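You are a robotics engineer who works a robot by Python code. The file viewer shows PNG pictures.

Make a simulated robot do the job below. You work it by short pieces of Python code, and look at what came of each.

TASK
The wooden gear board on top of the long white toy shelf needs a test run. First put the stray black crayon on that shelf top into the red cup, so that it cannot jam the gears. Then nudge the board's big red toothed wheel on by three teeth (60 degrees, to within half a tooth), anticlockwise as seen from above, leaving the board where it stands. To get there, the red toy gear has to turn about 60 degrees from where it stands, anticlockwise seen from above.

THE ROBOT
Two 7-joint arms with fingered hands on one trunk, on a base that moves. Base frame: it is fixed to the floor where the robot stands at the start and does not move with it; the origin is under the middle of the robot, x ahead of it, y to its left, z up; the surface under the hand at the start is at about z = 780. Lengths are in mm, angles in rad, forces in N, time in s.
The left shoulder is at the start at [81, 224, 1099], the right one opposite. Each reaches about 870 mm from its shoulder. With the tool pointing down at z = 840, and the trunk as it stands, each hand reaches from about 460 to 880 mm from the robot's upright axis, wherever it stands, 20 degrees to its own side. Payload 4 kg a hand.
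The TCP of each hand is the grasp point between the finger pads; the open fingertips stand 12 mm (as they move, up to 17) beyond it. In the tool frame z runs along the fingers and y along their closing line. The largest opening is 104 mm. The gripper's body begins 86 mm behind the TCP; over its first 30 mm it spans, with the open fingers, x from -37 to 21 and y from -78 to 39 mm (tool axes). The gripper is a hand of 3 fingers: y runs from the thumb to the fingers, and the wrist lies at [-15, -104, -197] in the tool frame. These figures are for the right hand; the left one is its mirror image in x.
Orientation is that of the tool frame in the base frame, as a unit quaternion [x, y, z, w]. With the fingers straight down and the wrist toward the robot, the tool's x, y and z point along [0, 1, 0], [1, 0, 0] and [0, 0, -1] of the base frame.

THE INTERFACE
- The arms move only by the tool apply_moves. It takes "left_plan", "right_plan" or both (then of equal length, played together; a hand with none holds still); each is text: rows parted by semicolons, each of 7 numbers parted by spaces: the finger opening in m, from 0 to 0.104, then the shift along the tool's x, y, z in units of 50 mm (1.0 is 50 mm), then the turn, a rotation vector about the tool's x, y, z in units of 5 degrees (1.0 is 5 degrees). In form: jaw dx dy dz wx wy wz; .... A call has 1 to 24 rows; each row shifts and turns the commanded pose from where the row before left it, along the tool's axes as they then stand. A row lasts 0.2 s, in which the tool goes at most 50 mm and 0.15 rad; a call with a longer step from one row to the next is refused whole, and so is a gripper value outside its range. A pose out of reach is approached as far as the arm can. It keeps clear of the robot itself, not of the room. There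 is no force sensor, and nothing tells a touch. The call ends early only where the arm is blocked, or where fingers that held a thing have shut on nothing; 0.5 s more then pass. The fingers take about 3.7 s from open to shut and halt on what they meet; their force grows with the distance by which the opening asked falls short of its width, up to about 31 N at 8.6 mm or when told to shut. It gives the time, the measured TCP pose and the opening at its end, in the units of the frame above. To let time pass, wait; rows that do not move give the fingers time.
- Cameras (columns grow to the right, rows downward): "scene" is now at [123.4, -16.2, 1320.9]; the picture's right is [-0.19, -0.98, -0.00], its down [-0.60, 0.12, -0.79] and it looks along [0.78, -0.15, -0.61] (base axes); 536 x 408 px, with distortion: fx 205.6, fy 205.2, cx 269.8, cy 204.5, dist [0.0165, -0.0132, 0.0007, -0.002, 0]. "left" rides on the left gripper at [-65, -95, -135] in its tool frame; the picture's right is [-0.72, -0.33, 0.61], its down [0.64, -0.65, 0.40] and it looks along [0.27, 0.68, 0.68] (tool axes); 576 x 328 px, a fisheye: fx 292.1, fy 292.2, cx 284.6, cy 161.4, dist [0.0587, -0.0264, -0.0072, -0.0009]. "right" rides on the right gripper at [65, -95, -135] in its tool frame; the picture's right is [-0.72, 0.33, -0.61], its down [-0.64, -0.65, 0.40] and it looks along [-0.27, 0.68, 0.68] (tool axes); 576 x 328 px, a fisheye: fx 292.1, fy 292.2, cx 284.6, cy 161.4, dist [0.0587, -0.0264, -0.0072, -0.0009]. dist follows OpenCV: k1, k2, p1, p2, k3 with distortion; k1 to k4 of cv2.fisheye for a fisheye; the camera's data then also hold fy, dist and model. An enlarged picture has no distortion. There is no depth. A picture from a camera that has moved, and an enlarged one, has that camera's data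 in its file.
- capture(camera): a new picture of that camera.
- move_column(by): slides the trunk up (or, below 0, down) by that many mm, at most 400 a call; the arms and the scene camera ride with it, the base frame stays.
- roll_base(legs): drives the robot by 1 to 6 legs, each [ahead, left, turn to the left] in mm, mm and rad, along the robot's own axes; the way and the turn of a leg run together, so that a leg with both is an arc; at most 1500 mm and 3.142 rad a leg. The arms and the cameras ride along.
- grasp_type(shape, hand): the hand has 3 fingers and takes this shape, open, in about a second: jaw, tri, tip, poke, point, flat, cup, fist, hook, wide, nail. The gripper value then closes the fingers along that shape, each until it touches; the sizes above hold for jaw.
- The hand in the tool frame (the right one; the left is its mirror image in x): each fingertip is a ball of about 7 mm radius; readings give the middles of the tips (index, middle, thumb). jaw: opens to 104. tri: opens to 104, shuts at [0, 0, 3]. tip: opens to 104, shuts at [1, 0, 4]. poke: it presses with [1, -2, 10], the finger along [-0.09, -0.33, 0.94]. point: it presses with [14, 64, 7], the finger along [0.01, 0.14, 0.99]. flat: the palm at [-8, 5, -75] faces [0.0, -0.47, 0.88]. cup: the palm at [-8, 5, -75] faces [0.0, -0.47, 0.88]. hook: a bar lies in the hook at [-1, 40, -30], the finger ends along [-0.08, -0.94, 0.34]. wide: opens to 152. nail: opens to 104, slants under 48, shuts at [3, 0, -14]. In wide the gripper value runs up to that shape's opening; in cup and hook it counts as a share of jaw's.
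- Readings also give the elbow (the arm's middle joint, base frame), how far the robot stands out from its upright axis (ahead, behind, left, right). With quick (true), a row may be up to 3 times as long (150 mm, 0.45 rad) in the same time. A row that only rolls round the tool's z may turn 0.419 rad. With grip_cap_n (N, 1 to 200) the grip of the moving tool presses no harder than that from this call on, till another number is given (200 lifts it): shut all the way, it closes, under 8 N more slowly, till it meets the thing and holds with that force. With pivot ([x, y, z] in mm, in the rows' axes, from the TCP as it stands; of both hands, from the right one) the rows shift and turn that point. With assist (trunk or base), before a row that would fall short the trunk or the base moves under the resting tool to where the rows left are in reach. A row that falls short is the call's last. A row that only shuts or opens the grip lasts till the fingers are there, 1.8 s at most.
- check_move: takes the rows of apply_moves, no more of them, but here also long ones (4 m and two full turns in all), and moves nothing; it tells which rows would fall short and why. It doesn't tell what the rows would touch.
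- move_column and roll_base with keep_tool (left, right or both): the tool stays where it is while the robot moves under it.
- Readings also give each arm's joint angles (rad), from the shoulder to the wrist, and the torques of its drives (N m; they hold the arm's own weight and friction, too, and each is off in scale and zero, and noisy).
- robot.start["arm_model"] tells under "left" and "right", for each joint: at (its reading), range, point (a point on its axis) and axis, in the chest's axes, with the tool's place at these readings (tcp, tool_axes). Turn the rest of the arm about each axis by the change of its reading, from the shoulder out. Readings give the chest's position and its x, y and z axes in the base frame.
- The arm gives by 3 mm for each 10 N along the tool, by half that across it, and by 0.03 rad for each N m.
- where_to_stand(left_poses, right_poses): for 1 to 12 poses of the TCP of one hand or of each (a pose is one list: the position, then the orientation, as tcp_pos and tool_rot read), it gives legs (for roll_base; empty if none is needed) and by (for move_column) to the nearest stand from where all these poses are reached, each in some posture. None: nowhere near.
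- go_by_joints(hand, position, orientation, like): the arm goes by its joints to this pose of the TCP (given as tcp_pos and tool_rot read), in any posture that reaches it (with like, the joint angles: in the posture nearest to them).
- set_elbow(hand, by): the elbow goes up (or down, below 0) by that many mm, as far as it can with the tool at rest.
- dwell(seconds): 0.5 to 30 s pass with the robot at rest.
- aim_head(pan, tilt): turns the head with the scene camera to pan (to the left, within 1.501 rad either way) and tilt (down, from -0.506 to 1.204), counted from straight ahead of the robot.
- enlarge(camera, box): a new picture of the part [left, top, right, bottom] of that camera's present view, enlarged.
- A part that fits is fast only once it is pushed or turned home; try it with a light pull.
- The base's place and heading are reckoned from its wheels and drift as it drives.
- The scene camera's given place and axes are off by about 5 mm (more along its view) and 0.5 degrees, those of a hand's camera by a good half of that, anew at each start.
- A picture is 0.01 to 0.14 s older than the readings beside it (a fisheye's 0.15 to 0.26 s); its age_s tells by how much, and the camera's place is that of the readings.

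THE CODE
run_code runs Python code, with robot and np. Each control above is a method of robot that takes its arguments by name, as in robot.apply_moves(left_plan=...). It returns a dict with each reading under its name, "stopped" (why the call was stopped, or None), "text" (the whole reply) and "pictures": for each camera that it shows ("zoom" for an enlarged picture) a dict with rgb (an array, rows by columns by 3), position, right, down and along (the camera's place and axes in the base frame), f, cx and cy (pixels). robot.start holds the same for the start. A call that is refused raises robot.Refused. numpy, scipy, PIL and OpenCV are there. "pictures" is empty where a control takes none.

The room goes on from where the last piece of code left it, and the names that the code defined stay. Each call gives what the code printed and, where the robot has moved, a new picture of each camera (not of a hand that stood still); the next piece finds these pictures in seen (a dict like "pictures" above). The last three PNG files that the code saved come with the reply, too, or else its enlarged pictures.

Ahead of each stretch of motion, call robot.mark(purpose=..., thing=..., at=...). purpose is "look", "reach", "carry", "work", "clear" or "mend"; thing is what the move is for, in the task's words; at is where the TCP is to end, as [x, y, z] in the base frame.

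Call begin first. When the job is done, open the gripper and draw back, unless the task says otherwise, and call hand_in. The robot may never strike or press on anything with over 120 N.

Request:
begin()

```text
The code runs in /workdir/runs/start0.
time_s: 0.0
left_tcp_pos: [486.7, 292.3, 1014.0]
left_tool_rot: [0.707, 0.707, 0.001, 0.0]
left_grip_width: 103.6
left_shape: jaw
left_fingertips: [[-5.9, 57.9, 3.5], [10.7, 59.2, 3.3], [0.0, -58.1, 1.7]]
left_joint angles: [0.578, 0.976, 0.063, 2.211, 1.004, -1.92, 0.653]
left_joint torques: [11.21, 8.42, 4.5, -0.6, -0.24, 0.4, -0.31]
left_elbow: [241.3, 471.3, 975.8]
right_tcp_pos: [478.0, -169.3, 1007.6]
right_tool_rot: [0.707, 0.707, 0.0, 0.002]
right_grip_width: 103.6
right_shape: jaw
right_fingertips: [[5.7, 58.0, 2.9], [-11.4, 59.1, 3.6], [0.1, -59.7, 1.6]]
right_joint angles: [0.866, 0.88, -0.339, 2.293, 0.949, -1.984, 1.028]
right_joint torques: [11.51, 5.47, 4.59, 0.31, -0.52, 0.34, 0.14]
right_elbow: [311.3, -426.4, 1004.4]
trunk travel left (down, up): [-511.0, 429.0]
robot x, y, heading: [2.1, 0.9, 0.0]
stands out: [562.0, 306.0, 555.0, 506.0]
chest position: [-12.0, 0.3, 1097.9]
chest axes: [[0.9999, 0.0, 0.0105], [0.0, 1.0, -0.0002], [-0.0105, 0.0002, 0.9999]]
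head pan, tilt: [-0.187, 0.672]
at 0 s; pictures: scene, right, left
```

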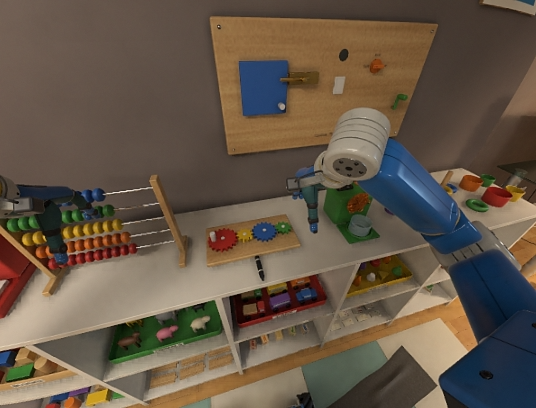

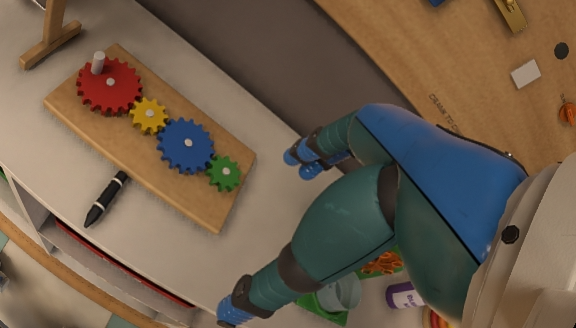

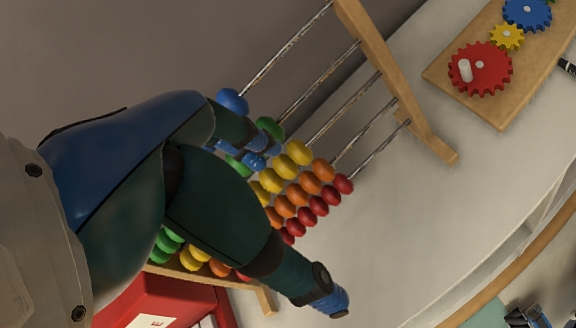

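```python
import json
from PIL import Image
print({k:v for k,v in robot.start.items() if k not in('pictures','text')})
for k,p in robot.start['pictures'].items():
    print(k,{a:b for a,b in p.items() if a!='rgb'})
r=robot.enlarge(camera='scene',box=[190,195,320,295]); z1=r['pictures']['zoom']
print({a:b for a,b in z1.items() if a!='rgb'}, z1['rgb'].shape)
r=robot.enlarge(camera='scene',box=[426,150,536,235]); z2=r['pictures']['zoom']
r=robot.enlarge(camera='scene',box=[290,150,450,270]); z3=r['pictures']['zoom']
```

```text
{'stopped': None, 'time_s': 0.0, 'left_tcp_pos': [486.7, 292.3, 1014.0], 'left_tool_rot': [0.707, 0.707, 0.001, 0.0], 'left_grip_width': 103.6, 'left_shape': 'jaw', 'left_fingertips': [[-5.9, 57.9, 3.5], [10.7, 59.2, 3.3], [0.0, -58.1, 1.7]], 'left_joint angles': [0.578, 0.976, 0.063, 2.211, 1.004, -1.92, 0.653], 'left_joint torques': [11.21, 8.42, 4.5, -0.6, -0.24, 0.4, -0.31], 'left_elbow': [241.3, 471.3, 975.8], 'right_tcp_pos': [478.0, -169.3, 1007.6], 'right_tool_rot': [0.707, 0.707, 0.0, 0.002], 'right_grip_width': 103.6, 'right_shape': 'jaw', 'right_fingertips': [[5.7, 58.0, 2.9], [-11.4, 59.1, 3.6], [0.1, -59.7, 1.6]], 'right_joint angles': [0.866, 0.88, -0.339, 2.293, 0.949, -1.984, 1.028], 'right_joint torques': [11.51, 5.47, 4.59, 0.31, -0.52, 0.34, 0.14], 'right_elbow': [311.3, -426.4, 1004.4], 'trunk travel left (down, up)': [-511.0, 429.0], 'robot x, y, heading': [2.1, 0.9, 0.0], 'stands out': [562.0, 306.0, 555.0, 506.0], 'chest position': [-12.0, 0.3, 1097.9], 'chest axes': [[0.9999, 0.0, 0.0105], [0.0, 1.0, -0.0002], [-0.0105, 0.0002, 0.9999]], 'head pan, tilt': [-0.187, 0.672], 'arm_model': {'left': {'at': [0.57858, 0.97564, 0.06248, 2.21133, 1.00426, -1.91934, 0.65258], 'range': [[-1.15192, 2.96706], [-0.40143, 2.56563], [-2.56563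, 2.56563], [0.03491, 2.51327], [-2.86234, 2.86234], [-2.00713, 2.00713], [-3.00197, 3.00197]], 'point': [[81.5, 154.8, -3.0], [92.8, 223.8, 0.1], [133.3, 299.7, -42.5], [252.5, 473.1, -125.1], [318.9, 431.3, -52.8], [407.1, 306.7, 102.3], [439.3, 306.9, 57.7]], 'axis': [[-0.0031, -0.9553, -0.2957], [0.8427, -0.1617, 0.5135], [-0.4221, -0.7906, 0.4437], [0.3862, -0.5995, -0.701], [-0.4055, 0.5723, -0.7128], [-0.4918, -0.7939, -0.3576], [-0.5858, -0.0022, 0.8105]], 'slides': [False, False, False, False, False, False, False], 'tcp': [507.6, 292.2, -97.0], 'tool_axes': [[-0.0004, 1.0, 0.0024], [0.9998, 0.0005, -0.0199], [-0.0199, 0.0024, -0.9998]]}, 'right': {'at': [0.86481, 0.88, -0.33894, 2.29389, 0.94859, -1.98479, 1.02748], 'range': [[-1.15192, 2.96706], [-0.40143, 2.56563], [-2.56563, 2.56563], [0.03491, 2.51327], [-2.86234, 2.86234], [-2.00713, 2.00713], [-3.00197, 3.00197]], 'point': [[81.5, -155.2, -3.1], [97.3, -223.0, 3.7], [158.0, -288.7, -31.2], [322.5, -428.6, -98.0], [366.8, -354.9, -34.9], [399.0, -184.2, 96.1], [431.2, -184.2, 51.6]], 'axis': [[0.0031, -0.9554, 0.2953], [-0.6563, -0.2248, -0.7202], [0.6328, -0.6839, -0.3632], [-0.1693, -0.5799, 0.7969], [0.1478, 0.7845, 0.6023], [0.6932, -0.5165, 0.5027], [0.5864, -0.0015, -0.81]], 'slides': [False, False, False, False, False, False, False], 'tcp': [499.6, -169.4, -103.1], 'tool_axes': [[0.0005, 1.0, -0.0015], [0.9998, -0.0005, -0.0192], [-0.0192, -0.0015, -0.9998]]}}}
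scene {'position': array([ 123.4,  -16.2, 1320.9]), 'right': array([-0.1854, -0.9827, -0.0018]), 'down': array([-0.603 ,  0.1152, -0.7894]), 'along': array([ 0.7759, -0.1453, -0.6139]), 'f': 205.6, 'cx': 269.8, 'cy': 204.5, 'fy': 205.2, 'dist': array([ 0.0165, -0.0132,  0.0007, -0.002 ,  0.    ]), 'model': 'radial', 'age_s': 0.042}
right {'position': array([ 383.9, -103.9, 1142.9]), 'right': array([ 0.3244, -0.7181,  0.6157]), 'down': array([-0.6528, -0.641 , -0.4036]), 'along': array([ 0.6846, -0.271 , -0.6767]), 'f': 292.1, 'cx': 284.6, 'cy': 161.4, 'fy': 292.2, 'dist': array([ 0.0587, -0.0264, -0.0072, -0.0009]), 'model': 'fisheye', 'age_s': 0.183}
left {'position': array([ 393.2,  228.5, 1148. ]), 'right': array([-0.3252, -0.7193, -0.6139]), 'down': array([-0.6533,  0.6402, -0.404 ]), 'along': array([ 0.6837,  0.2696, -0.6782]), 'f': 292.1, 'cx': 284.6, 'cy': 161.4, 'fy': 292.2, 'dist': array([ 0.0587, -0.0264, -0.0072, -0.0009]), 'model': 'fisheye', 'age_s': 0.214}
{'position': array([ 123.4,  -16.2, 1320.9]), 'right': array([-0.1854, -0.9827, -0.0018]), 'down': array([-0.603 ,  0.1152, -0.7894]), 'along': array([ 0.7759, -0.1453, -0.6139]), 'f': 840.3, 'cx': 327.7, 'cy': 38.9, 'age_s': 0.042} (408, 536, 3)
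at 0 s; pictures: 002_zoom.png, 003_zoom.png, 004_zoom.png
```

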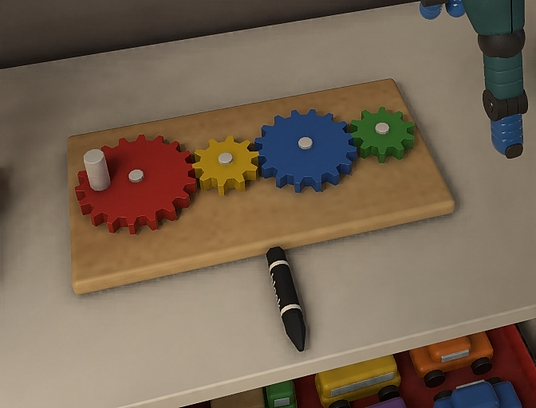

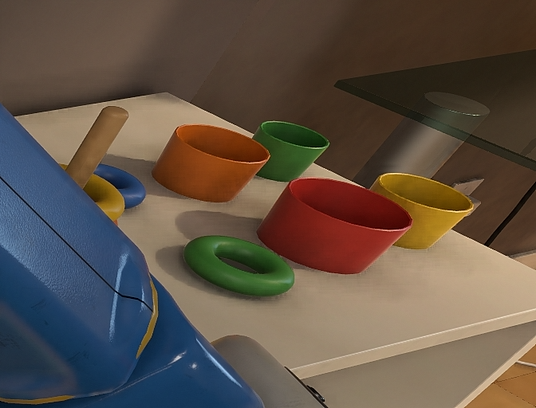

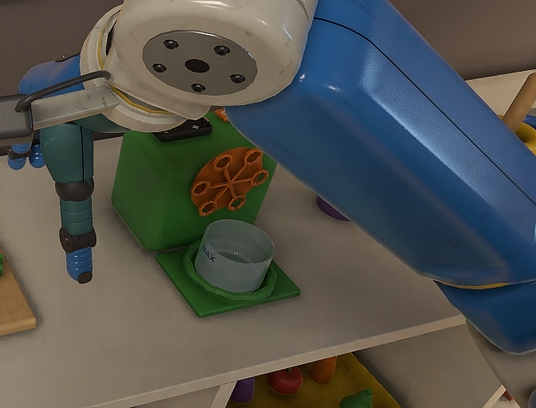

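```python
import cv2
from scipy.spatial.transform import Rotation as R
def ray(p,u,v):
    K=np.array([[p['f'],0,p['cx']],[0,p.get('fy',p['f']),p['cy']],[0,0,1]],float)
    pt=np.array([[[u,v]]],float)
    m=p.get('model')
    if m=='fisheye': x,y=cv2.fisheye.undistortPoints(pt,K,np.array(p['dist'],float))[0,0]
    elif m=='radial': x,y=cv2.undistortPoints(pt,K,np.array(p['dist'],float))[0,0]
    else: x,y=(u-p['cx'])/p['f'],(v-p['cy'])/p['f']
    d=np.array(p['along'])+x*np.array(p['right'])+y*np.array(p['down'])
    return np.array(p['position'],float),d/np.linalg.norm(d)
def onz(p,u,v,z):
    o,d=ray(p,u,v); return o+d*(z-o[2])/d[2]
def tri(*obs):
    A=np.zeros((3,3));b=np.zeros(3);rs=[ray(*o) for o in obs]
    for o,d in rs:
        M=np.eye(3)-np.outer(d,d);A+=M;b+=M@o
    X=np.linalg.solve(A,b)
    return X.round(1),[round(float(np.linalg.norm(np.cross(X-o,d))),1) for o,d in rs]
def proj(p,X):
    X=np.atleast_2d(np.array(X,float))-p['position']
    c=np.stack([X@p['right'],X@p['down'],X@p['along']],1)
    K=np.array([[p['f'],0,p['cx']],[0,p.get('fy',p['f']),p['cy']],[0,0,1]],float)
    m=p.get('model')
    if m=='fisheye': return cv2.fisheye.projectPoints(c[None],np.zeros(3),np.zeros(3),K,np.array(p['dist'],float))[0].reshape(-1,2)
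    return cv2.projectPoints(c,np.zeros(3),np.zeros(3),K,np.array(p['dist'],float) if m else None)[0].reshape(-1,2)
np.set_printoptions(suppress=True,precision=3,linewidth=150)
zr=robot.enlarge(camera='right',box=[30,30,270,240])['pictures']['zoom']
zl=robot.enlarge(camera='left',box=[410,0,576,140])['pictures']['zoom']
zs=robot.enlarge(camera='scene',box=[200,215,280,285])['pictures']['zoom']
for z in (zr,zl,zs): print({a:b for a,b in z.items() if a!='rgb'}, z['rgb'].shape)
```

```text
{'position': array([ 383.9, -103.9, 1142.9]), 'right': array([ 0.324, -0.718,  0.616]), 'down': array([-0.653, -0.641, -0.404]), 'along': array([ 0.685, -0.271, -0.677]), 'f': 476.3, 'cx': 599.6, 'cy': 356.1, 'age_s': 0.183} (576, 576, 3)
{'position': array([ 393.2,  228.5, 1148. ]), 'right': array([-0.325, -0.719, -0.614]), 'down': array([-0.653,  0.64 , -0.404]), 'along': array([ 0.684,  0.27 , -0.678]), 'f': 278.6, 'cx': -21.7, 'cy': 597.3, 'age_s': 0.214} (576, 576, 3)
{'position': array([ 123.4,  -16.2, 1320.9]), 'right': array([-0.185, -0.983, -0.002]), 'down': array([-0.603,  0.115, -0.789]), 'along': array([ 0.776, -0.145, -0.614]), 'f': 1200.4, 'cx': 440.8, 'cy': -61.0, 'age_s': 0.042} (408, 536, 3)
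at 0 s; pictures: 005_zoom.png, 006_zoom.png, 007_zoom.png
```

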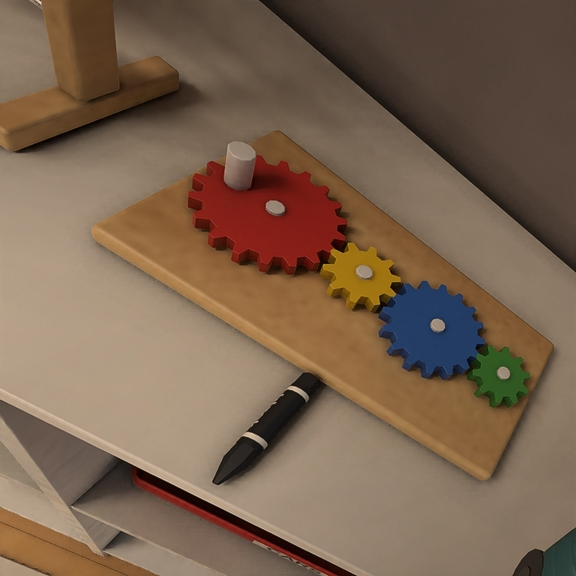

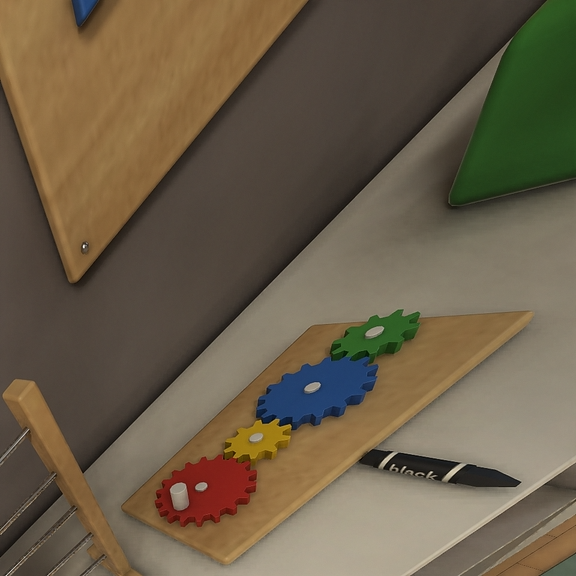

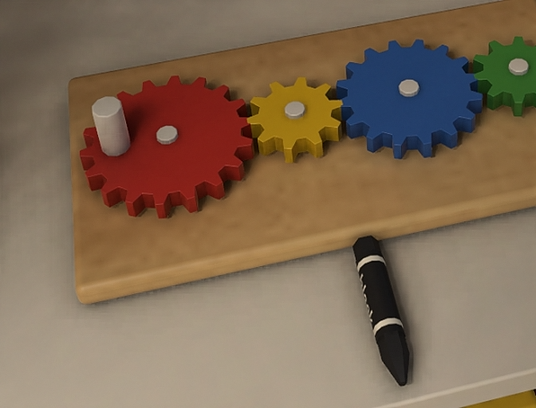

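```python
P={}
P['red']=[(zs,167,133),(zr,275.5,207),(zl,201,486)]
P['yel']=[(zs,294.5,108.5),(zr,364,271.5),(zl,256,437)]
P['blue']=[(zs,408.5,86.5),(zr,437.5,325),(zl,312.5,387)]
P['green']=[(zs,518.5,65.5),(zr,503.5,373),(zl,374.5,331.5)]
P['knobtop']=[(zs,106.5,105),(zr,240.5,150.5),(zl,178,488)]
P['tip']=[(zs,402.5,383),(zr,216,481),(zl,520,483)]
P['band1']=[(zs,387,324),(zr,254,440),(zl,454,472)]
P['band2']=[(zs,370.5,260),(zr,299,393),(zl,387,460)]
for k,o in P.items():
    print(k,tri(*o),tri(*o[1:]),tri(*o[:2]))
print('back',tri((zs,365,240),(zr,313,377)))
print('board FL',tri((zs,77,291),(zr,93,229),(zl,226,561)))
print('board BL',tri((zs,68,78),(zr,277,129),(zl,122,508)))
print('board FR',tri((z1,454,205),(zr,487,476),(zl,533,312)))
print('board BR',tri((z1,394,79),(zr,555,345),(zl,313,325)))
for z in (770,780):
  print('z',z)
  print('front edge',onz(z1,130,405,z),onz(z1,535,305,z),onz(zr,0,388,z),onz(zr,400,572,z),onz(z2,300,372,z),onz(z2,535,312,z))
  print('back edge',onz(z1,0,69,z),onz(z1,400,4,z),onz(z2,165,92,z))
  print('cup base',onz(z2,258,236,z),onz(z2,362,270,z),onz(z2,300,263,z))
```

```text
red (array([617.2,  44.6, 812. ]), [6.0, 6.2, 4.1]) (array([618.7,  41. , 809.2]), [3.9, 3.9]) (array([627.9,  49.7, 796.2]), [5.0, 5.0])
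yel (array([622.1, -27.4, 812.5]), [4.8, 6.1, 3.8]) (array([623.6, -30.8, 809.4]), [4.1, 4.1]) (array([627.6, -26.1, 803. ]), [5.0, 5.0])
blue (array([626.9, -94.6, 812.5]), [3.9, 5.9, 3.4]) (array([628.5, -98. , 809. ]), [4.1, 4.1]) (array([622.7, -94.3, 814.8]), [4.7, 4.7])
green (array([ 632. , -162.1,  812.4]), [3.1, 5.9, 3.5]) (array([ 633.6, -165.4,  808.8]), [4.4, 4.4]) (array([ 611.6, -157.1,  833.4]), [3.6, 3.6])
knobtop (array([614.7,  73.1, 841.7]), [6.3, 6.5, 3.9]) (array([616. ,  69.6, 838.7]), [4.0, 4.0]) (array([625.8,  79.5, 826.6]), [5.2, 5.2])
tip (array([456.3, -62.7, 786.4]), [5.0, 3.1, 5.1]) (array([457.4, -65.1, 787.3]), [3.3, 3.3]) (array([457.2, -61.5, 777.4]), [2.8, 2.8])
band1 (array([487.3, -59.9, 787.6]), [4.1, 5.0, 4.4]) (array([488. , -62.8, 785.9]), [4.0, 4.0]) (array([485.6, -59.3, 786. ]), [4.0, 4.0])
band2 (array([527.5, -57.2, 787.3]), [4.2, 5.4, 3.7]) (array([528.3, -60.4, 784.5]), [3.8, 3.8]) (array([526. , -56.8, 786.1]), [4.4, 4.4])
back (array([541.7, -55.5, 783.8]), [4.1, 4.1])
board FL (array([535.7,  93.6, 789.7]), [7.2, 5.8, 4.9])
board BL (array([689.7, 105.4, 793.6]), [8.1, 6.6, 2.3])
board FR (array([ 556.5, -203.2,  792.2]), [1.7, 3.9, 4.9])
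board BR (array([ 713.2, -193.6,  793.4]), [2.9, 5.2, 2.7])
z 770
front edge [443.793  62.11  770.   ] [ 467.078 -240.078  770.   ] [442.528  44.891 770.   ] [ 468.228 -190.856  770.   ] [ 517.844 -942.173  770.   ] [  540.999 -1221.891   770.   ]
back edge [833.288 191.681 770.   ] [ 867.38  -238.578  770.   ] [  949.624 -1274.946   770.   ]
cup base [  680.881 -1093.725   770.   ] [  618.235 -1136.11    770.   ] [  637.812 -1090.264   770.   ]
z 780
front edge [437.977  60.688 780.   ] [ 460.84  -236.014  780.   ] [440.956  40.901 780.   ] [ 465.967 -188.524  780.   ] [ 510.684 -925.365  780.   ] [  533.419 -1200.005   780.   ]
back edge [820.402 187.908 780.   ] [ 853.875 -234.541  780.   ] [  934.626 -1252.097   780.   ]
cup base [  670.761 -1074.166   780.   ] [  609.253 -1115.782   780.   ] [  628.475 -1070.768   780.   ]
at 0 s; pictures: none, as the robot has not moved
```

```python
zc=robot.enlarge(camera='scene',box=[470,175,525,217])['pictures']['zoom']
za=robot.enlarge(camera='scene',box=[0,160,210,320])['pictures']['zoom']
zb=robot.enlarge(camera='scene',box=[290,220,536,408])['pictures']['zoom']
```

```text
at 0 s; pictures: 008_zoom.png, 009_zoom.png, 010_zoom.png
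```

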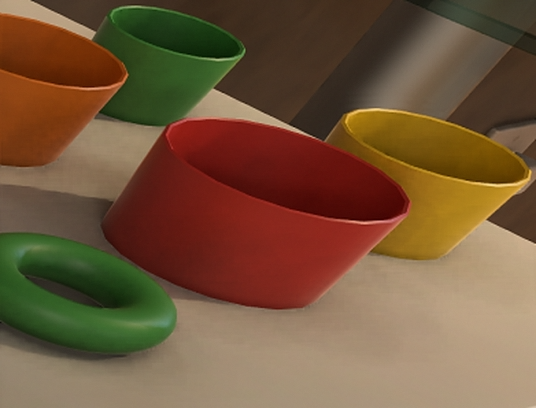

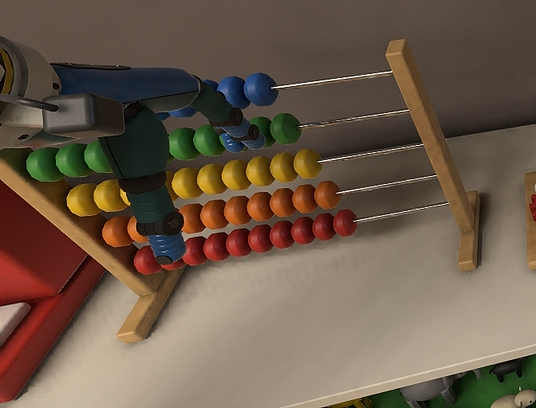

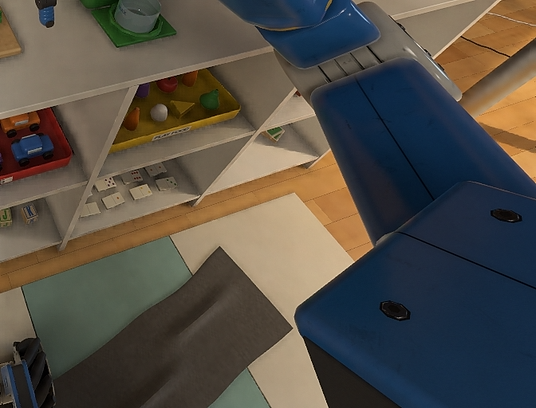

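```python
from scipy.optimize import least_squares
rim=[(166,127),(185,119),(230,119),(290,131),(350,155),(395,183),(410,203),(405,217),(380,222),(330,219),(270,204),(215,180),(170,148)]
base=[(103,230),(112,247),(140,268),(190,291),(240,304),(290,308),(310,304)]
def res(q):
    cx,cy,h,r1,r0=q
    return [np.hypot(*(onz(zc,u,v,780+h)[:2]-[cx,cy]))-r1 for u,v in rim]+[np.hypot(*(onz(zc,u,v,780)[:2]-[cx,cy]))-r0 for u,v in base]
s=least_squares(res,[650,-1120,55,48,45]);print(s.x,s.fun.round(1))
S=robot.start['pictures']
print('cloth',[onz(zb,u,v,10).round() for u,v in [(220,246),(292,329),(205,405),(55,380)]])
print('wheel',[onz(zb,u,v,100).round() for u,v in [(35,338),(55,400),(0,365)]])
print('shelf foot',[onz(zb,u,v,0).round() for u,v in [(62,250),(190,205),(311,166)]])
print('table leg',[onz(zb,u,v,0).round() for u,v in [(470,110)]])
print('abacus post top',tri((za,397,43),(zl,20,385)))
print('abacus foot',onz(za,468,268,785),onz(za,473,192,795),onz(zr,10,148,780),onz(zr,178,88,780))
print('green box',onz(z3,148,251,780),onz(z3,111,203,780),onz(z3,198,317,780),onz(z3,300,293,780))
for z in (880,900,920,940): print(z,onz(z3,160,140,z), onz(z2,116,110,z))
print('ring',onz(z2,238,262,790),'blue ring',onz(z2,110,185,790))
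```

```text
[  644.991 -1102.813    52.144    42.234    38.686] [ 0.2  0.1  0.3  0.8 -1.  -0.8 -0.   1.   0.4  0.6  0.3 -1.3 -0.7  0.   0.4  0.4  0.2 -0.8 -0.5  0.2]
cloth [array([ 401., -809.,   10.]), array([ 211., -862.,   10.]), array([ 136., -568.,   10.]), array([ 235., -256.,   10.])]
wheel [array([ 300., -220.,  100.]), array([ 199., -229.,  100.]), array([ 271., -130.,  100.])]
shelf foot [array([ 477., -372.,    0.]), array([ 517., -800.,    0.]), array([  550., -1263.,     0.])]
table leg [array([  618., -2014.,     0.])]
abacus post top (array([ 591.8,  172.4, 1071.1]), [3.9, 3.9])
abacus foot [547.46  174.255 785.   ] [668.426 181.374 795.   ] [547.237 154.215 780.   ] [663.015 160.814 780.   ]
green box [ 642.089 -363.544  780.   ] [ 731.68  -355.534  780.   ] [ 540.179 -371.787  780.   ] [ 550.861 -494.759  780.   ]
880 [ 715.938 -391.592  880.   ] [ 762.826 -945.159  880.   ]
900 [ 689.059 -374.564  900.   ] [ 733.82 -903.02  900.  ]
920 [ 662.181 -357.535  920.   ] [ 704.815 -860.881  920.   ]
940 [ 635.302 -340.507  940.   ] [ 675.809 -818.742  940.   ]
ring [ 630.903 -997.569  790.   ] blue ring [ 761.379 -993.375  790.   ]
at 0 s; pictures: none, as the robot has not moved
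```

```python
zf=robot.enlarge(camera='scene',box=[280,330,460,408])['pictures']['zoom']
zcr=robot.enlarge(camera='right',box=[70,160,145,235])['pictures']['zoom']
zg0=robot.enlarge(camera='right',box=[66,42,156,124])['pictures']['zoom']
R0=R.from_matrix(np.array([[0,1,0],[1,0,0],[0,0,-1]],float).T)
def ori(yaw,tilty=0,tiltx=0):
    return R.from_euler('z',yaw,degrees=True)*R0*R.from_euler('y',tilty,degrees=True)*R.from_euler('x',tiltx,degrees=True)
print(ori(94).as_matrix(), ori(94,-50).as_matrix())
def pose(p,r): return [float(x) for x in list(p)+list(r.as_quat())]
print(robot.where_to_stand(right_poses=[pose([505,-60,790],ori(94)),pose([505,-60,880],ori(94))])['text'])
for yw in (94,70,50):
  print(yw,robot.where_to_stand(right_poses=[pose([660,-1103,830],ori(yw,-50)),pose([660,-1103,950],ori(yw,-50))])['text'])
  print(yw,robot.where_to_stand(right_poses=[pose([660,-1103,830],ori(yw,-50)),pose([660,-1103,950],ori(yw,-50))],left_poses=[pose([635,72,825],ori(30))])['text'])
```

```text
[[-0.998 -0.07   0.   ]
 [-0.07   0.998  0.   ]
 [-0.     0.    -1.   ]] [[-0.641 -0.07   0.764]
 [-0.045  0.998  0.053]
 [-0.766  0.    -0.643]]
legs: []
by: 0.0
94 legs: [[150.0, -600.0, 0.0]]
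by: 0.0
94 legs: [[150.0, -600.0, 0.0]]
by: 0.0
70 legs: [[150.0, -525.0, 0.0]]
by: 0.0
70 legs: [[150.0, -525.0, 0.0]]
by: 0.0
50 legs: [[150.0, -450.0, 0.0]]
by: 0.0
50 legs: [[150.0, -450.0, 0.0]]
by: 0.0
at 0 s; pictures: scene, 011_zoom.png, 012_zoom.png, 013_zoom.png
```

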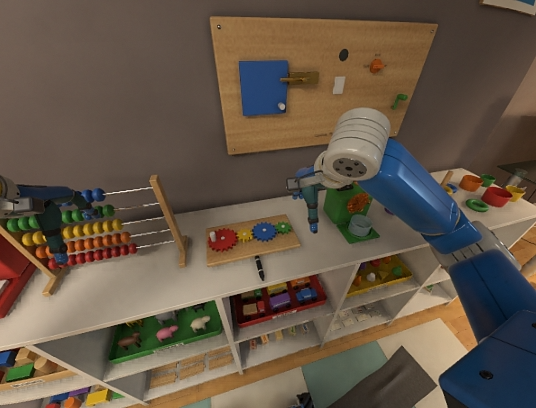

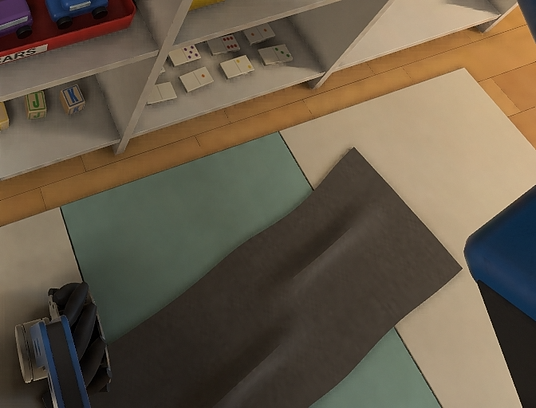

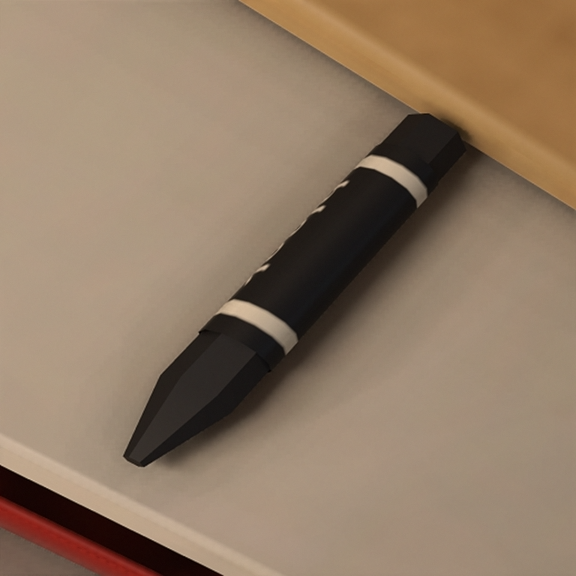

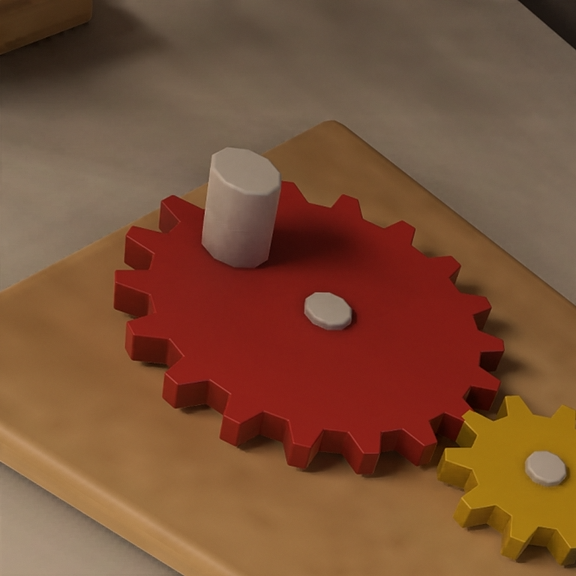

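```python
AM=robot.start['arm_model']
def fk(side,q,full=False):
    m=AM[side];Rm=np.eye(3);t=np.zeros(3);pts=[]
    for i in range(7):
        p=np.array(m['point'][i]);a=np.array(m['axis'][i]);a=a/np.linalg.norm(a)
        pts.append(Rm@p+t)
        Ri=R.from_rotvec(a*(q[i]-m['at'][i])).as_matrix()
        t=Rm@(p-Ri@p)+t;Rm=Rm@Ri
    T=Rm@np.array(m['tcp'])+t;A=Rm@np.array(m['tool_axes']).T
    return (T,A,np.array(pts)) if full else (T,A)
def ik(side,p,r,stand=(0,0,0),q0=None,cz=1098):
    m=AM[side];lo,hi=np.array(m['range']).T
    Rc=R.from_euler('z',stand[2]).as_matrix();c=np.array([stand[0],stand[1],cz])+Rc@[-14,0,0]
    pl=Rc.T@(np.array(p)-c);Al=Rc.T@r.as_matrix();q0=np.array(m['at'] if q0 is None else q0)
    def f(q):
        T,A=fk(side,q);return np.r_[(T-pl),300*R.from_matrix(A@Al.T).as_rotvec(),1.0*(q-q0)]
    s=least_squares(f,np.clip(q0,lo+.031,hi-.031),bounds=(lo+.03,hi-.03))
    pts=fk(side,s.x,True)[2]
    return round(float(np.linalg.norm(s.fun[:6])),1),s.x.round(2),(Rc@pts[3]+c).round()
print('crayon',ik('right',[505,-60,790],ori(94)))
print('crayon +15',ik('right',[505,-60,790],ori(94,15)))
for st in [(45,-600,.076),(60,-600,0),(50,-680,.076),(55,-750,.076)]:
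    print(st)
    for yw in (94,70,50,30):
        for tl in (-50,50): print('  cup',yw,tl,ik('right',[650,-1103,830],ori(yw,tl),st))
    for yw in (20,45,60): print('  gear',yw,ik('left',[635,72,825],ori(yw),st),ik('left',[635,72,825],ori(yw,0,-20),st))
```

```text
crayon (0.0, array([ 0.64,  0.54, -0.49,  1.71,  1.31, -1.52, -0.82]), array([ 287., -352.,  889.]))
crayon +15 (0.0, array([ 0.72,  0.42, -0.43,  1.47,  1.38, -1.72, -0.8 ]), array([ 309., -315.,  892.]))
(45, -600, 0.076)
  cup 94 -50 (0.0, array([ 0.3 ,  0.78,  0.58,  1.18,  1.47, -1.58, -2.33]), array([  256., -1041.,   898.]))
  cup 94 50 (130.0, array([ 1.32,  0.95, -2.22,  0.36,  2.83, -1.98, -1.76]), array([ 420., -984., 1078.]))
  cup 70 -50 (0.0, array([ 0.08,  0.74,  0.51,  1.55,  1.33, -1.16, -1.86]), array([  196., -1041.,   872.]))
  cup 70 50 (115.5, array([ 1.16,  1.01, -1.79,  0.22,  2.83, -1.98, -1.38]), array([  401., -1005.,  1054.]))
  cup 50 -50 (0.0, array([ 0.22,  1.7 , -0.7 ,  1.76,  0.26, -0.15,  0.35]), array([  197., -1133.,  1124.]))
  cup 50 50 (89.4, array([ 0.96,  0.95,  0.15,  0.18,  1.26, -1.98, -1.06]), array([  385., -1022.,  1043.]))
  cup 30 -50 (0.0, array([ 0.26,  1.59, -0.64,  1.85,  0.3 , -0.65,  0.42]), array([  210., -1131.,  1093.]))
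  cup 30 50 (51.9, array([ 0.96,  0.91,  1.31,  0.19,  0.22, -1.88, -0.93]), array([  369., -1036.,  1034.]))
  gear 20 (0.0, array([ 0.63,  0.99,  0.01,  0.9 ,  0.89, -1.11, -0.12]), array([ 256., -110.,  984.])) (0.0, array([ 0.32,  0.94,  0.17,  1.21,  0.86, -0.78, -0.04]), array([ 187., -108.,  931.]))
  gear 45 (0.0, array([ 0.62,  0.99, -0.09,  1.01,  0.61, -1.19,  0.5 ]), array([ 255., -111.,  980.])) (0.0, array([ 0.35,  0.95,  0.  ,  1.33,  0.28, -0.97,  0.76]), array([ 198., -111.,  933.]))
  gear 60 (0.0, array([ 0.67,  0.97, -0.16,  1.  ,  0.46, -1.29,  0.8 ]), array([ 269., -118.,  984.])) (0.0, array([ 0.46,  0.95, -0.15,  1.3 ,  0.11, -1.17,  1.08]), array([ 223., -114.,  944.]))
(60, -600, 0)
  cup 94 -50 (0.0, array([ 0.35,  0.75,  0.49,  1.2 ,  1.47, -1.57, -2.31]), array([  254., -1046.,   896.]))
  cup 94 50 (128.1, array([ 1.36,  0.87, -2.23,  0.36,  2.83, -1.98, -1.75]), array([ 420., -989., 1078.]))
  cup 70 -50 (0.0, array([ 0.13,  0.75,  0.41,  1.56,  1.33, -1.14, -1.84]), array([  192., -1049.,   873.]))
  cup 70 50 (113.0, array([ 1.21,  0.93, -1.82,  0.21,  2.83, -1.98, -1.38]), array([  402., -1010.,  1053.]))
  cup 50 -50 (0.0, array([ 0.45,  1.65, -0.89,  1.78,  0.39, -0.18,  0.19]), array([  193., -1140.,  1116.]))
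  cup 50 50 (86.5, array([ 1.09,  0.98, -1.34,  0.19,  2.64, -1.86, -1.1 ]), array([  386., -1027.,  1043.]))
  cup 30 -50 (0.0, array([ 0.35,  1.5 , -0.66,  1.86,  0.33, -0.69,  0.3 ]), array([  203., -1138.,  1070.]))
  cup 30 50 (48.9, array([ 1.01,  1.01, -1.19,  0.19,  2.68, -1.7 , -0.91]), array([  370., -1041.,  1034.]))
  gear 20 (0.0, array([ 0.41,  1.06,  0.16,  1.03,  0.93, -1.14, -0.09]), array([ 253., -103.,  974.])) (0.0, array([ 0.14,  0.95,  0.35,  1.31,  0.87, -0.81, -0.06]), array([ 190., -111.,  922.]))
  gear 45 (0.0, array([ 0.41,  1.07,  0.06,  1.15,  0.65, -1.21,  0.53]), array([ 253., -103.,  973.])) (0.0, array([ 0.17,  0.97,  0.18,  1.43,  0.3 , -0.98,  0.75]), array([ 199., -111.,  925.]))
  gear 60 (0.0, array([ 0.47,  1.06, -0.02,  1.14,  0.51, -1.32,  0.83]), array([ 267., -108.,  976.])) (0.0, array([ 0.26,  1.01,  0.01,  1.41,  0.14, -1.19,  1.09]), array([ 223., -109.,  940.]))
(50, -680, 0.076)
  cup 94 -50 (0.0, array([ 0.2 ,  0.67,  0.51,  1.5 ,  1.44, -1.49, -2.13]), array([  236., -1099.,   863.]))
  cup 94 50 (96.3, array([ 1.33,  0.89, -2.12,  0.4 ,  2.83, -1.98, -1.62]), array([  435., -1045.,  1075.]))
  cup 70 -50 (0.0, array([-0.02,  0.8 ,  0.32,  1.79,  1.26, -0.97, -1.58]), array([  173., -1134.,   878.]))
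  cup 70 50 (74.7, array([ 1.18,  0.92, -1.73,  0.22,  2.83, -1.98, -1.29]), array([  421., -1061.,  1046.]))
  cup 50 -50 (0.0, array([ 0.26,  1.64, -0.68,  1.96,  0.26, -0.41,  0.32]), array([  210., -1212.,  1106.]))
  cup 50 50 (45.4, array([ 1.05,  0.96, -1.19,  0.19,  2.56, -1.87, -1.04]), array([  407., -1078.,  1034.]))
  cup 30 -50 (0.0, array([ 0.35,  1.48, -0.67,  2.01,  0.25, -0.91,  0.41]), array([  234., -1204.,  1063.]))
  cup 30 50 (6.2, array([ 0.93,  0.88,  0.31,  0.18,  1.27, -1.81, -0.82]), array([  392., -1093.,  1026.]))
  gear 20 (11.2, array([ 1.01,  0.98,  0.26,  0.18,  0.7 , -0.96, -0.62]), array([ 321., -206., 1064.])) (0.0, array([ 0.52,  0.97,  0.25,  0.78,  1.08, -0.75, -0.5 ]), array([ 237., -187.,  964.]))
  gear 45 (0.1, array([ 0.9 ,  1.  , -0.15,  0.44,  0.71, -0.96,  0.16]), array([ 310., -204., 1035.])) (0.0, array([ 0.46,  1.  ,  0.01,  1.01,  0.44, -0.77,  0.55]), array([ 223., -183.,  959.]))
  gear 60 (0.1, array([ 0.92,  0.98, -0.23,  0.45,  0.55, -1.02,  0.53]), array([ 318., -210., 1035.])) (0.0, array([ 0.54,  0.99, -0.13,  1.  ,  0.2 , -0.95,  0.95]), array([ 243., -189.,  966.]))
(55, -750, 0.076)
  cup 94 -50 (0.0, array([ 0.58,  1.65, -1.03,  1.73, -0.18,  0.46,  0.42]), array([  239., -1276.,  1120.]))
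  cup 94 50 (70.0, array([ 1.33,  0.81, -2.03,  0.41,  2.83, -1.98, -1.5 ]), array([  450., -1093.,  1069.]))
  cup 70 -50 (0.0, array([ 0.48,  1.67, -0.94,  1.98,  0.3 , -0.13,  0.15]), array([  229., -1278.,  1122.]))
  cup 70 50 (42.9, array([ 1.19,  0.82, -1.66,  0.2 ,  2.8 , -1.98, -1.21]), array([  439., -1103.,  1037.]))
  cup 50 -50 (0.0, array([ 0.33,  1.52, -0.69,  2.09,  0.26, -0.65,  0.27]), array([  233., -1277.,  1072.]))
  cup 50 50 (10.8, array([ 1.02,  0.76,  0.18,  0.18,  1.23, -1.96, -0.94]), array([  426., -1123.,  1028.]))
  cup 30 -50 (0.0, array([ 0.47,  1.35, -0.76,  2.1 ,  0.2 , -1.13,  0.41]), array([  270., -1259.,  1033.]))
  cup 30 50 (0.0, array([ 0.6 ,  0.75,  0.29,  0.85,  1.49, -1.76, -0.43]), array([  350., -1157.,   931.]))
  gear 20 (55.0, array([ 1.05,  0.97,  1.32,  0.19, -0.27, -0.92, -0.81]), array([ 310., -264., 1063.])) (21.0, array([ 0.91,  0.98,  1.11,  0.19,  0.44, -0.75, -1.1 ]), array([ 293., -257., 1039.]))
  gear 45 (37.5, array([ 1.07,  0.93,  1.17,  0.19, -0.47, -0.82, -0.21]), array([ 324., -274., 1062.])) (0.1, array([ 0.72,  1.03, -0.07,  0.5 ,  0.72, -0.55,  0.15]), array([ 279., -259., 1006.]))
  gear 60 (35.2, array([ 1.1 ,  1.07, -1.24,  0.19,  1.51, -0.75,  0.41]), array([ 333., -282., 1063.])) (0.0, array([ 0.76,  1.01, -0.22,  0.53,  0.33, -0.67,  0.75]), array([ 292., -267., 1007.]))
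at 0 s; pictures: none, as the robot has not moved
```

```python
from scipy.spatial.transform import Slerp
last=dict(robot.start)
def upd(r):
    last.update({k:v for k,v in r.items() if k!='pictures'}); return r
def cur(side): return np.array(last[side+'_tcp_pos'],float),R.from_quat(last[side+'_tool_rot'])
def rows(p0,r0,poses):
    out=[]
    for p,r,j in poses:
        d=r0.inv().apply(np.array(p)-p0)/50; w=np.degrees((r0.inv()*r).as_rotvec())/5
        out.append('%.4f '%j+' '.join('%.4f'%x for x in np.r_[d,w])); p0,r0=np.array(p,float),r
    return '; '.join(out)
def ease(t): return 0.5*t+0.5*(3*t*t-2*t**3)
def bez(pts,t):
    pts=[np.array(p,float) for p in pts]
    while len(pts)>1: pts=[a*(1-t)+b*t for a,b in zip(pts,pts[1:])]
    return pts[0]
def path(pts,r0,r1,j0,j1,n):
    sl=Slerp([0,1],R.concatenate([r0,r1]))
    return [(bez(pts,ease(i/n)),sl(min(1,ease(i/n))),j0+(j1-j0)*min(1,i/(0.8*n))) for i in range(1,n+1)]
def show(side):
    print({k:v for k,v in last.items() if k.startswith(side) or k in('stopped','time_s','robot x, y, heading','chest position')})
p0,r0=cur('right')
plan=rows(p0,r0,path([p0,[505,-61,960],[505,-61,825]],r0,ori(94),.104,.027,16))
print(robot.check_move(right_plan=plan)['text'])
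```

```text
every row is in reach
right fingertips at the last pose, as now bent (base frame): [[497.0, -4.0, 820.0], [514.0, -1.0, 819.0], [511.0, -120.0, 821.0]]
at 0 s; pictures: scene
```

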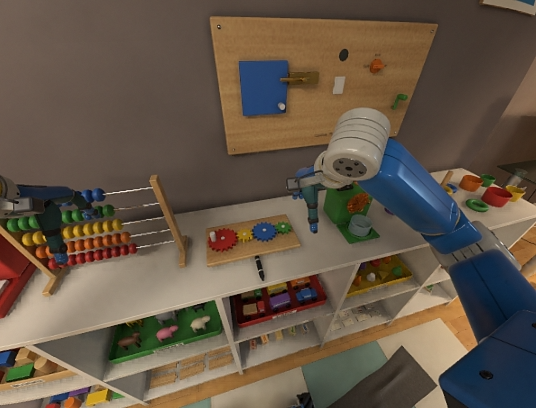

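```python
robot.mark(purpose='reach',thing='black crayon',at=[505,-61,830])
upd(robot.grasp_type(shape='nail',hand='right'))
p0,r0=cur('right')
plan=rows(p0,r0,path([p0,[505,-61,960],[505,-61,830]],r0,ori(94),.104,.027,16))
r=upd(robot.apply_moves(right_plan=plan)); show('right')
```

```text
{'stopped': None, 'time_s': 5.3, 'right_tcp_pos': [506.7, -59.3, 830.1], 'right_tool_rot': [-0.037, 0.999, 0.001, -0.001], 'right_grip_width': 26.5, 'right_shape': 'nail', 'right_fingertips': [[2.4, 20.9, -13.0], [-9.8, -4.1, -46.6], [2.7, -20.8, -14.1]], 'right_joint angles': [0.805, 0.712, -0.688, 1.702, 1.532, -1.36, -0.761], 'right_joint torques': [13.74, 4.6, 5.66, 3.07, 0.4, 0.41, 0.11], 'right_elbow': [317.2, -386.0, 951.7], 'robot x, y, heading': [2.1, 0.9, 0.0], 'chest position': [-11.3, -0.3, 1097.8], "right joints allow a turn about the tool's z of": [3.142, -2.618]}
at 5 s; pictures: scene, right
```

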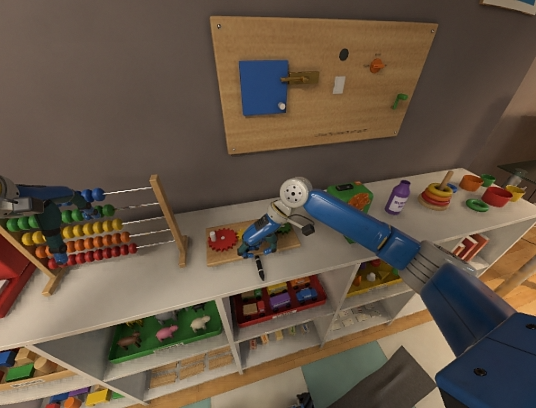

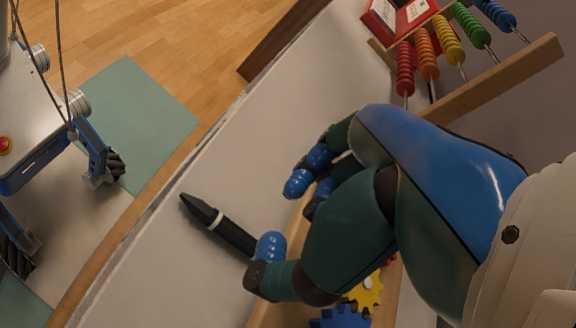

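```python
S1=dict(seen)
h1=robot.enlarge(camera='right',box=[165,140,335,310])['pictures']['zoom']
s1=robot.enlarge(camera='scene',box=[225,230,295,285])['pictures']['zoom']
s1b=robot.enlarge(camera='scene',box=[320,140,536,260])['pictures']['zoom']
p,r=cur('right')
tips=p+r.apply(last['right_fingertips'])
print(tips,proj(h1,tips),proj(s1,tips))
print(proj(h1,[[457,-64,787],[487.5,-61.5,787],[528,-59,787]]),proj(s1,[[457,-64,787],[487.5,-61.5,787],[528,-59,787]]))
```

```text
[[502.788 -38.66  843.148]
 [516.873 -62.754 876.672]
 [505.575 -80.27  844.162]] [[444.497 128.547]
 [584.787 209.829]
 [374.563 297.246]] [[218.153 186.341]
 [271.78   91.695]
 [322.783 163.008]]
[[ 91.065 156.737]
 [203.075 238.971]
 [336.332 340.746]] [[304.897 362.362]
 [286.133 296.651]
 [265.219 216.411]]
at 5 s; pictures: 027_zoom.png, 028_zoom.png, 029_zoom.png
```

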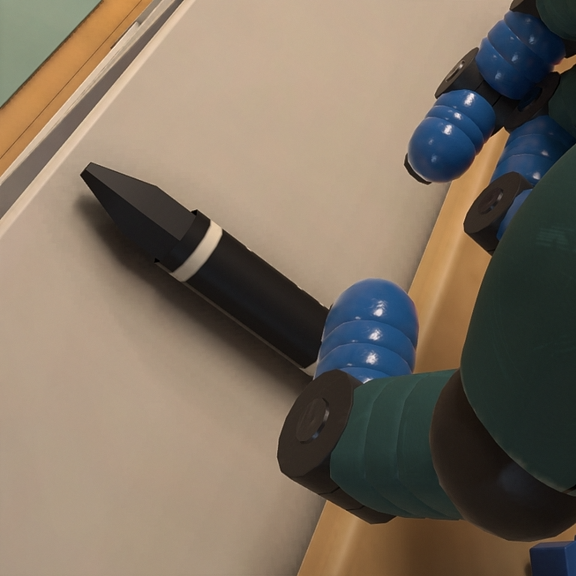

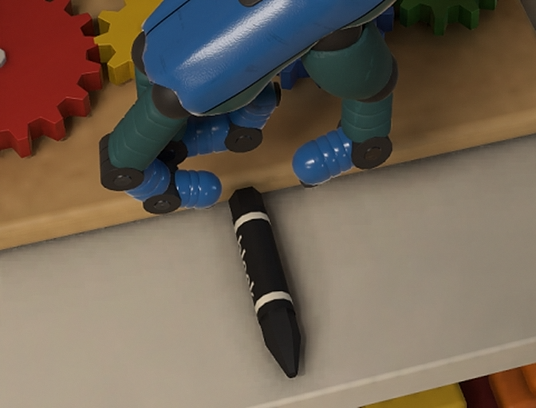

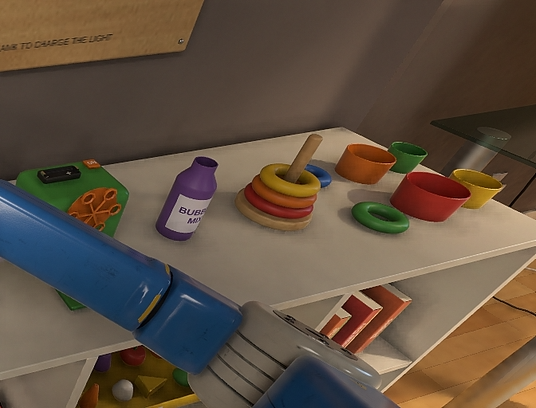

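```python
OBS=[] # (camera name, picture, u, v, landmark or known point)
for k,o in P.items():
    for c,(pp,u,v) in zip(('scene','right','left'),o): OBS.append((c,pp,u,v,k))
OBS+=[('right',h1,86,169,'tip'),('scene',s1,292,374,'tip'),('right',zcr,135,460,'tip'),
      ('right',h1,440,150,tips[0]),('right',h1,374,322,tips[2]),('scene',s1,203,188,tips[0]),('scene',s1,311,165,tips[2])]
CAL={c:np.zeros(6) for c in('scene','right','left')}
def fix(p,c,cal=None):
    x=(CAL if cal is None else cal)[c];M=np.stack([p['right'],p['down'],p['along']],1);q=dict(p)
    q['position']=p['position']+M@x[:3];M2=M@R.from_rotvec(x[3:]).as_matrix()
    q['right'],q['down'],q['along']=M2.T;return q
def bundle(OBS):
    names=sorted({o[4] for o in OBS if isinstance(o[4],str)})
    X0=[tri(*[o[1:4] for o in OBS if isinstance(o[4],str) and o[4]==n])[0] for n in names]
    def un(x): return {c:x[6*i:6*i+6] for i,c in enumerate(('scene','right','left'))},dict(zip(names,x[18:].reshape(-1,3)))
    def f(x):
        cal,L=un(x);out=[]
        for c,pp,u,v,k in OBS:
            o,d=ray(fix(pp,c,cal),u,v);X=L[k] if isinstance(k,str) else k
            out+=list(np.cross(X-o,d)/(0.5+np.linalg.norm(X-o)*0.0015))
        for c,sp,sr in(('scene',5,.009),('right',3,.005),('left',3,.005)):
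            out+=list(cal[c][:3]/sp)+list(cal[c][3:]/sr)
        return np.array(out)
    s=least_squares(f,np.r_[np.zeros(18),np.ravel(X0)],x_scale='jac');cal,L=un(s.x)
    print('res',np.linalg.norm(s.fun[:-18].reshape(-1,3),axis=1).round(1));return cal,L
CAL,L=bundle(OBS);print(CAL)
for k in L: print(k,L[k].round(1))
for z in (785,787,789):
    print(z,'hand: tip',onz(fix(h1,'right'),86,169,z),'axis',onz(fix(h1,'right'),197,250,z),onz(fix(h1,'right'),300,322,z),
     'scene',onz(fix(s1,'scene'),292,374,z),onz(fix(s1,'scene'),273,307,z),onz(fix(s1,'scene'),252,226,z),onz(fix(s1,'scene'),245,199,z))
```

```text
res [0.4 0.2 0.1 0.1 0.2 0.1 0.5 0.2 0.2 0.7 0.3 0.2 0.5 0.5 0.1 1.1 1.3 0.8 0.3 0.3 0.2 0.6 0.2 0.3 0.4 0.9 0.4 0.4 1.  0.5 0.3]
{'scene': array([ 1.767, -0.157, 10.056, -0.004,  0.004, -0.   ]), 'right': array([ 0.483, -3.932, -1.466,  0.002,  0.001, -0.001]), 'left': array([ 0.612,  2.98 , -1.068, -0.001,  0.002,  0.003])}
band1 [486.9 -60.4 787.1]
band2 [527.1 -58.  786.5]
blue [626.4 -95.5 811.6]
green [ 631.6 -162.8  811.2]
knobtop [613.9  71.5 841.3]
red [616.6  43.2 811.6]
tip [455.8 -63.  786.2]
yel [621.5 -28.5 811.8]
785 hand: tip [455.544 -62.403 785.   ] axis [486.285 -59.858 785.   ] [516.94  -56.661 785.   ] scene [455.071 -63.254 785.   ] [485.427 -60.658 785.   ] [525.341 -58.037 785.   ] [539.553 -57.104 785.   ]
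787 hand: tip [455.459 -63.443 787.   ] axis [485.863 -60.926 787.   ] [516.182 -57.764 787.   ] scene [453.847 -63.087 787.   ] [484.088 -60.5   787.   ] [523.852 -57.89  787.   ] [538.009 -56.961 787.   ]
789 hand: tip [455.373 -64.483 789.   ] axis [485.441 -61.994 789.   ] [515.425 -58.867 789.   ] scene [452.623 -62.92  789.   ] [482.749 -60.343 789.   ] [522.362 -57.743 789.   ] [536.466 -56.817 789.   ]
at 5 s; pictures: none, as the robot has not moved
```

```python
H=fix(h1,'right');Sx=fix(s1,'scene')
print('thumb knuckle',tri((H,312,420),(Sx,375,152)))
print('index knuckle',tri((H,452,72),(Sx,161,205)))
for uv in [(405,163),(416,179),(428,184)]:
    o,d=ray(H,*uv)
    print([ (o+d*(x-o[0])/d[0]).round(1) for x in (499.5,502.8,506)])
hn=robot.enlarge(camera='right',box=[275,155,331,211])['pictures']['zoom']
sn=robot.enlarge(camera='scene',box=[238,240,280,266])['pictures']['zoom']
B=fix(s1b,'scene')
print('bottle base',onz(B,173,228,780),'stack',onz(B,272,212,785))
for z in (880,900,920,940): print(z,onz(B,205,162,z),onz(B,315,137,z),onz(B,60,172,z))
```

```text
thumb knuckle (array([ 500.7, -104.1,  851.7]), [0.2, 0.2])
index knuckle (array([496.1, -21.6, 845.1]), [0.2, 0.2])
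[array([499.5, -43.6, 837.9]), array([502.8, -36.3, 829.7]), array([506. , -29.3, 821.6])]
[array([499.5, -52.4, 846.9]), array([502.8, -45.7, 839.2]), array([506. , -39.3, 831.7])]
[array([499.5, -56.5, 852.9]), array([502.8, -50.1, 845.5]), array([506. , -43.9, 838.4])]
bottle base [ 674.478 -632.485  780.   ] stack [ 676.354 -825.91   785.   ]
880 [ 716.241 -680.787  880.   ] [ 753.993 -932.986  880.   ] [ 732.932 -430.966  880.   ]
900 [ 689.287 -650.299  900.   ] [ 725.299 -890.877  900.   ] [ 705.209 -411.989  900.   ]
920 [ 662.333 -619.811  920.   ] [ 696.605 -848.768  920.   ] [ 677.485 -393.012  920.   ]
940 [ 635.378 -589.322  940.   ] [ 667.911 -806.659  940.   ] [ 649.762 -374.035  940.   ]
at 5 s; pictures: 030_zoom.png, 031_zoom.png
```

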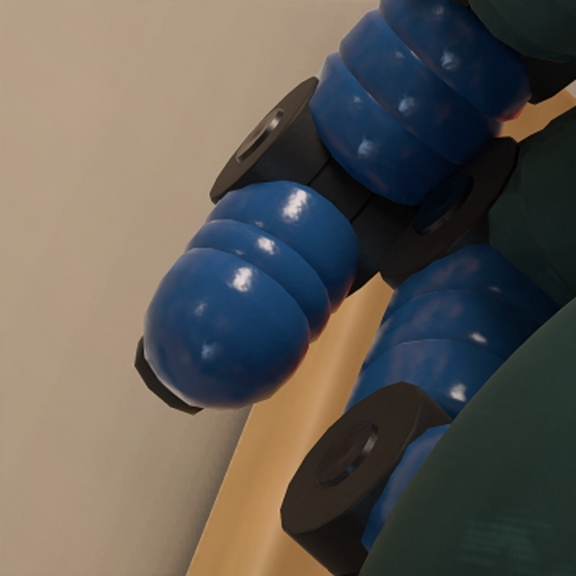

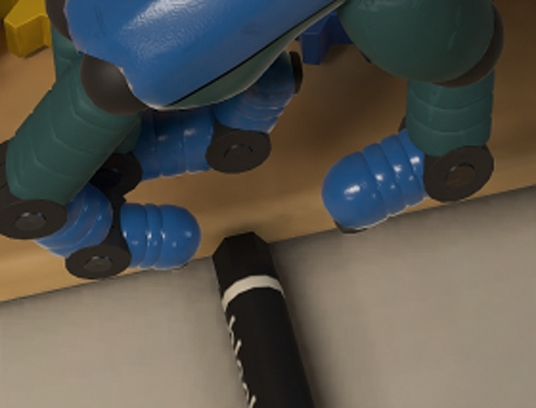

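```python
G=[509,-58.7,774.5]
robot.mark(purpose='reach',thing='black crayon',at=G)
p0,r0=cur('right')
ps=[([508,-59,815],ori(94),.027),([509,-58.7,797],ori(94),.027),([509,-58.7,785],ori(94),.027),([509,-58.7,778],ori(94),.027),(G,ori(94),.027)]
r=upd(robot.apply_moves(right_plan=rows(p0,r0,ps))); show('right')
h2=robot.enlarge(camera='right',box=[165,120,345,310])['pictures']['zoom']
s2=robot.enlarge(camera='scene',box=[232,243,288,285])['pictures']['zoom']
```

```text
{'stopped': None, 'time_s': 6.6, 'right_tcp_pos': [509.9, -58.8, 774.9], 'right_tool_rot': [-0.032, 0.999, 0.002, -0.001], 'right_grip_width': 26.6, 'right_shape': 'nail', 'right_fingertips': [[2.4, 20.9, -13.0], [-9.8, -4.1, -46.6], [2.7, -20.8, -14.1]], 'right_joint angles': [0.737, 0.677, -0.731, 1.641, 1.475, -1.286, -0.838], 'right_joint torques': [12.3, 4.46, 4.99, 3.34, 0.3, 0.34, 0.08], 'right_elbow': [305.5, -378.7, 929.8], 'robot x, y, heading': [2.1, 0.9, 0.0], 'chest position': [-11.4, -0.2, 1097.8], "right joints allow a turn about the tool's z of": [2.094, -2.443]}
at 7 s; pictures: scene, right, 033_zoom.png, 034_zoom.png
```

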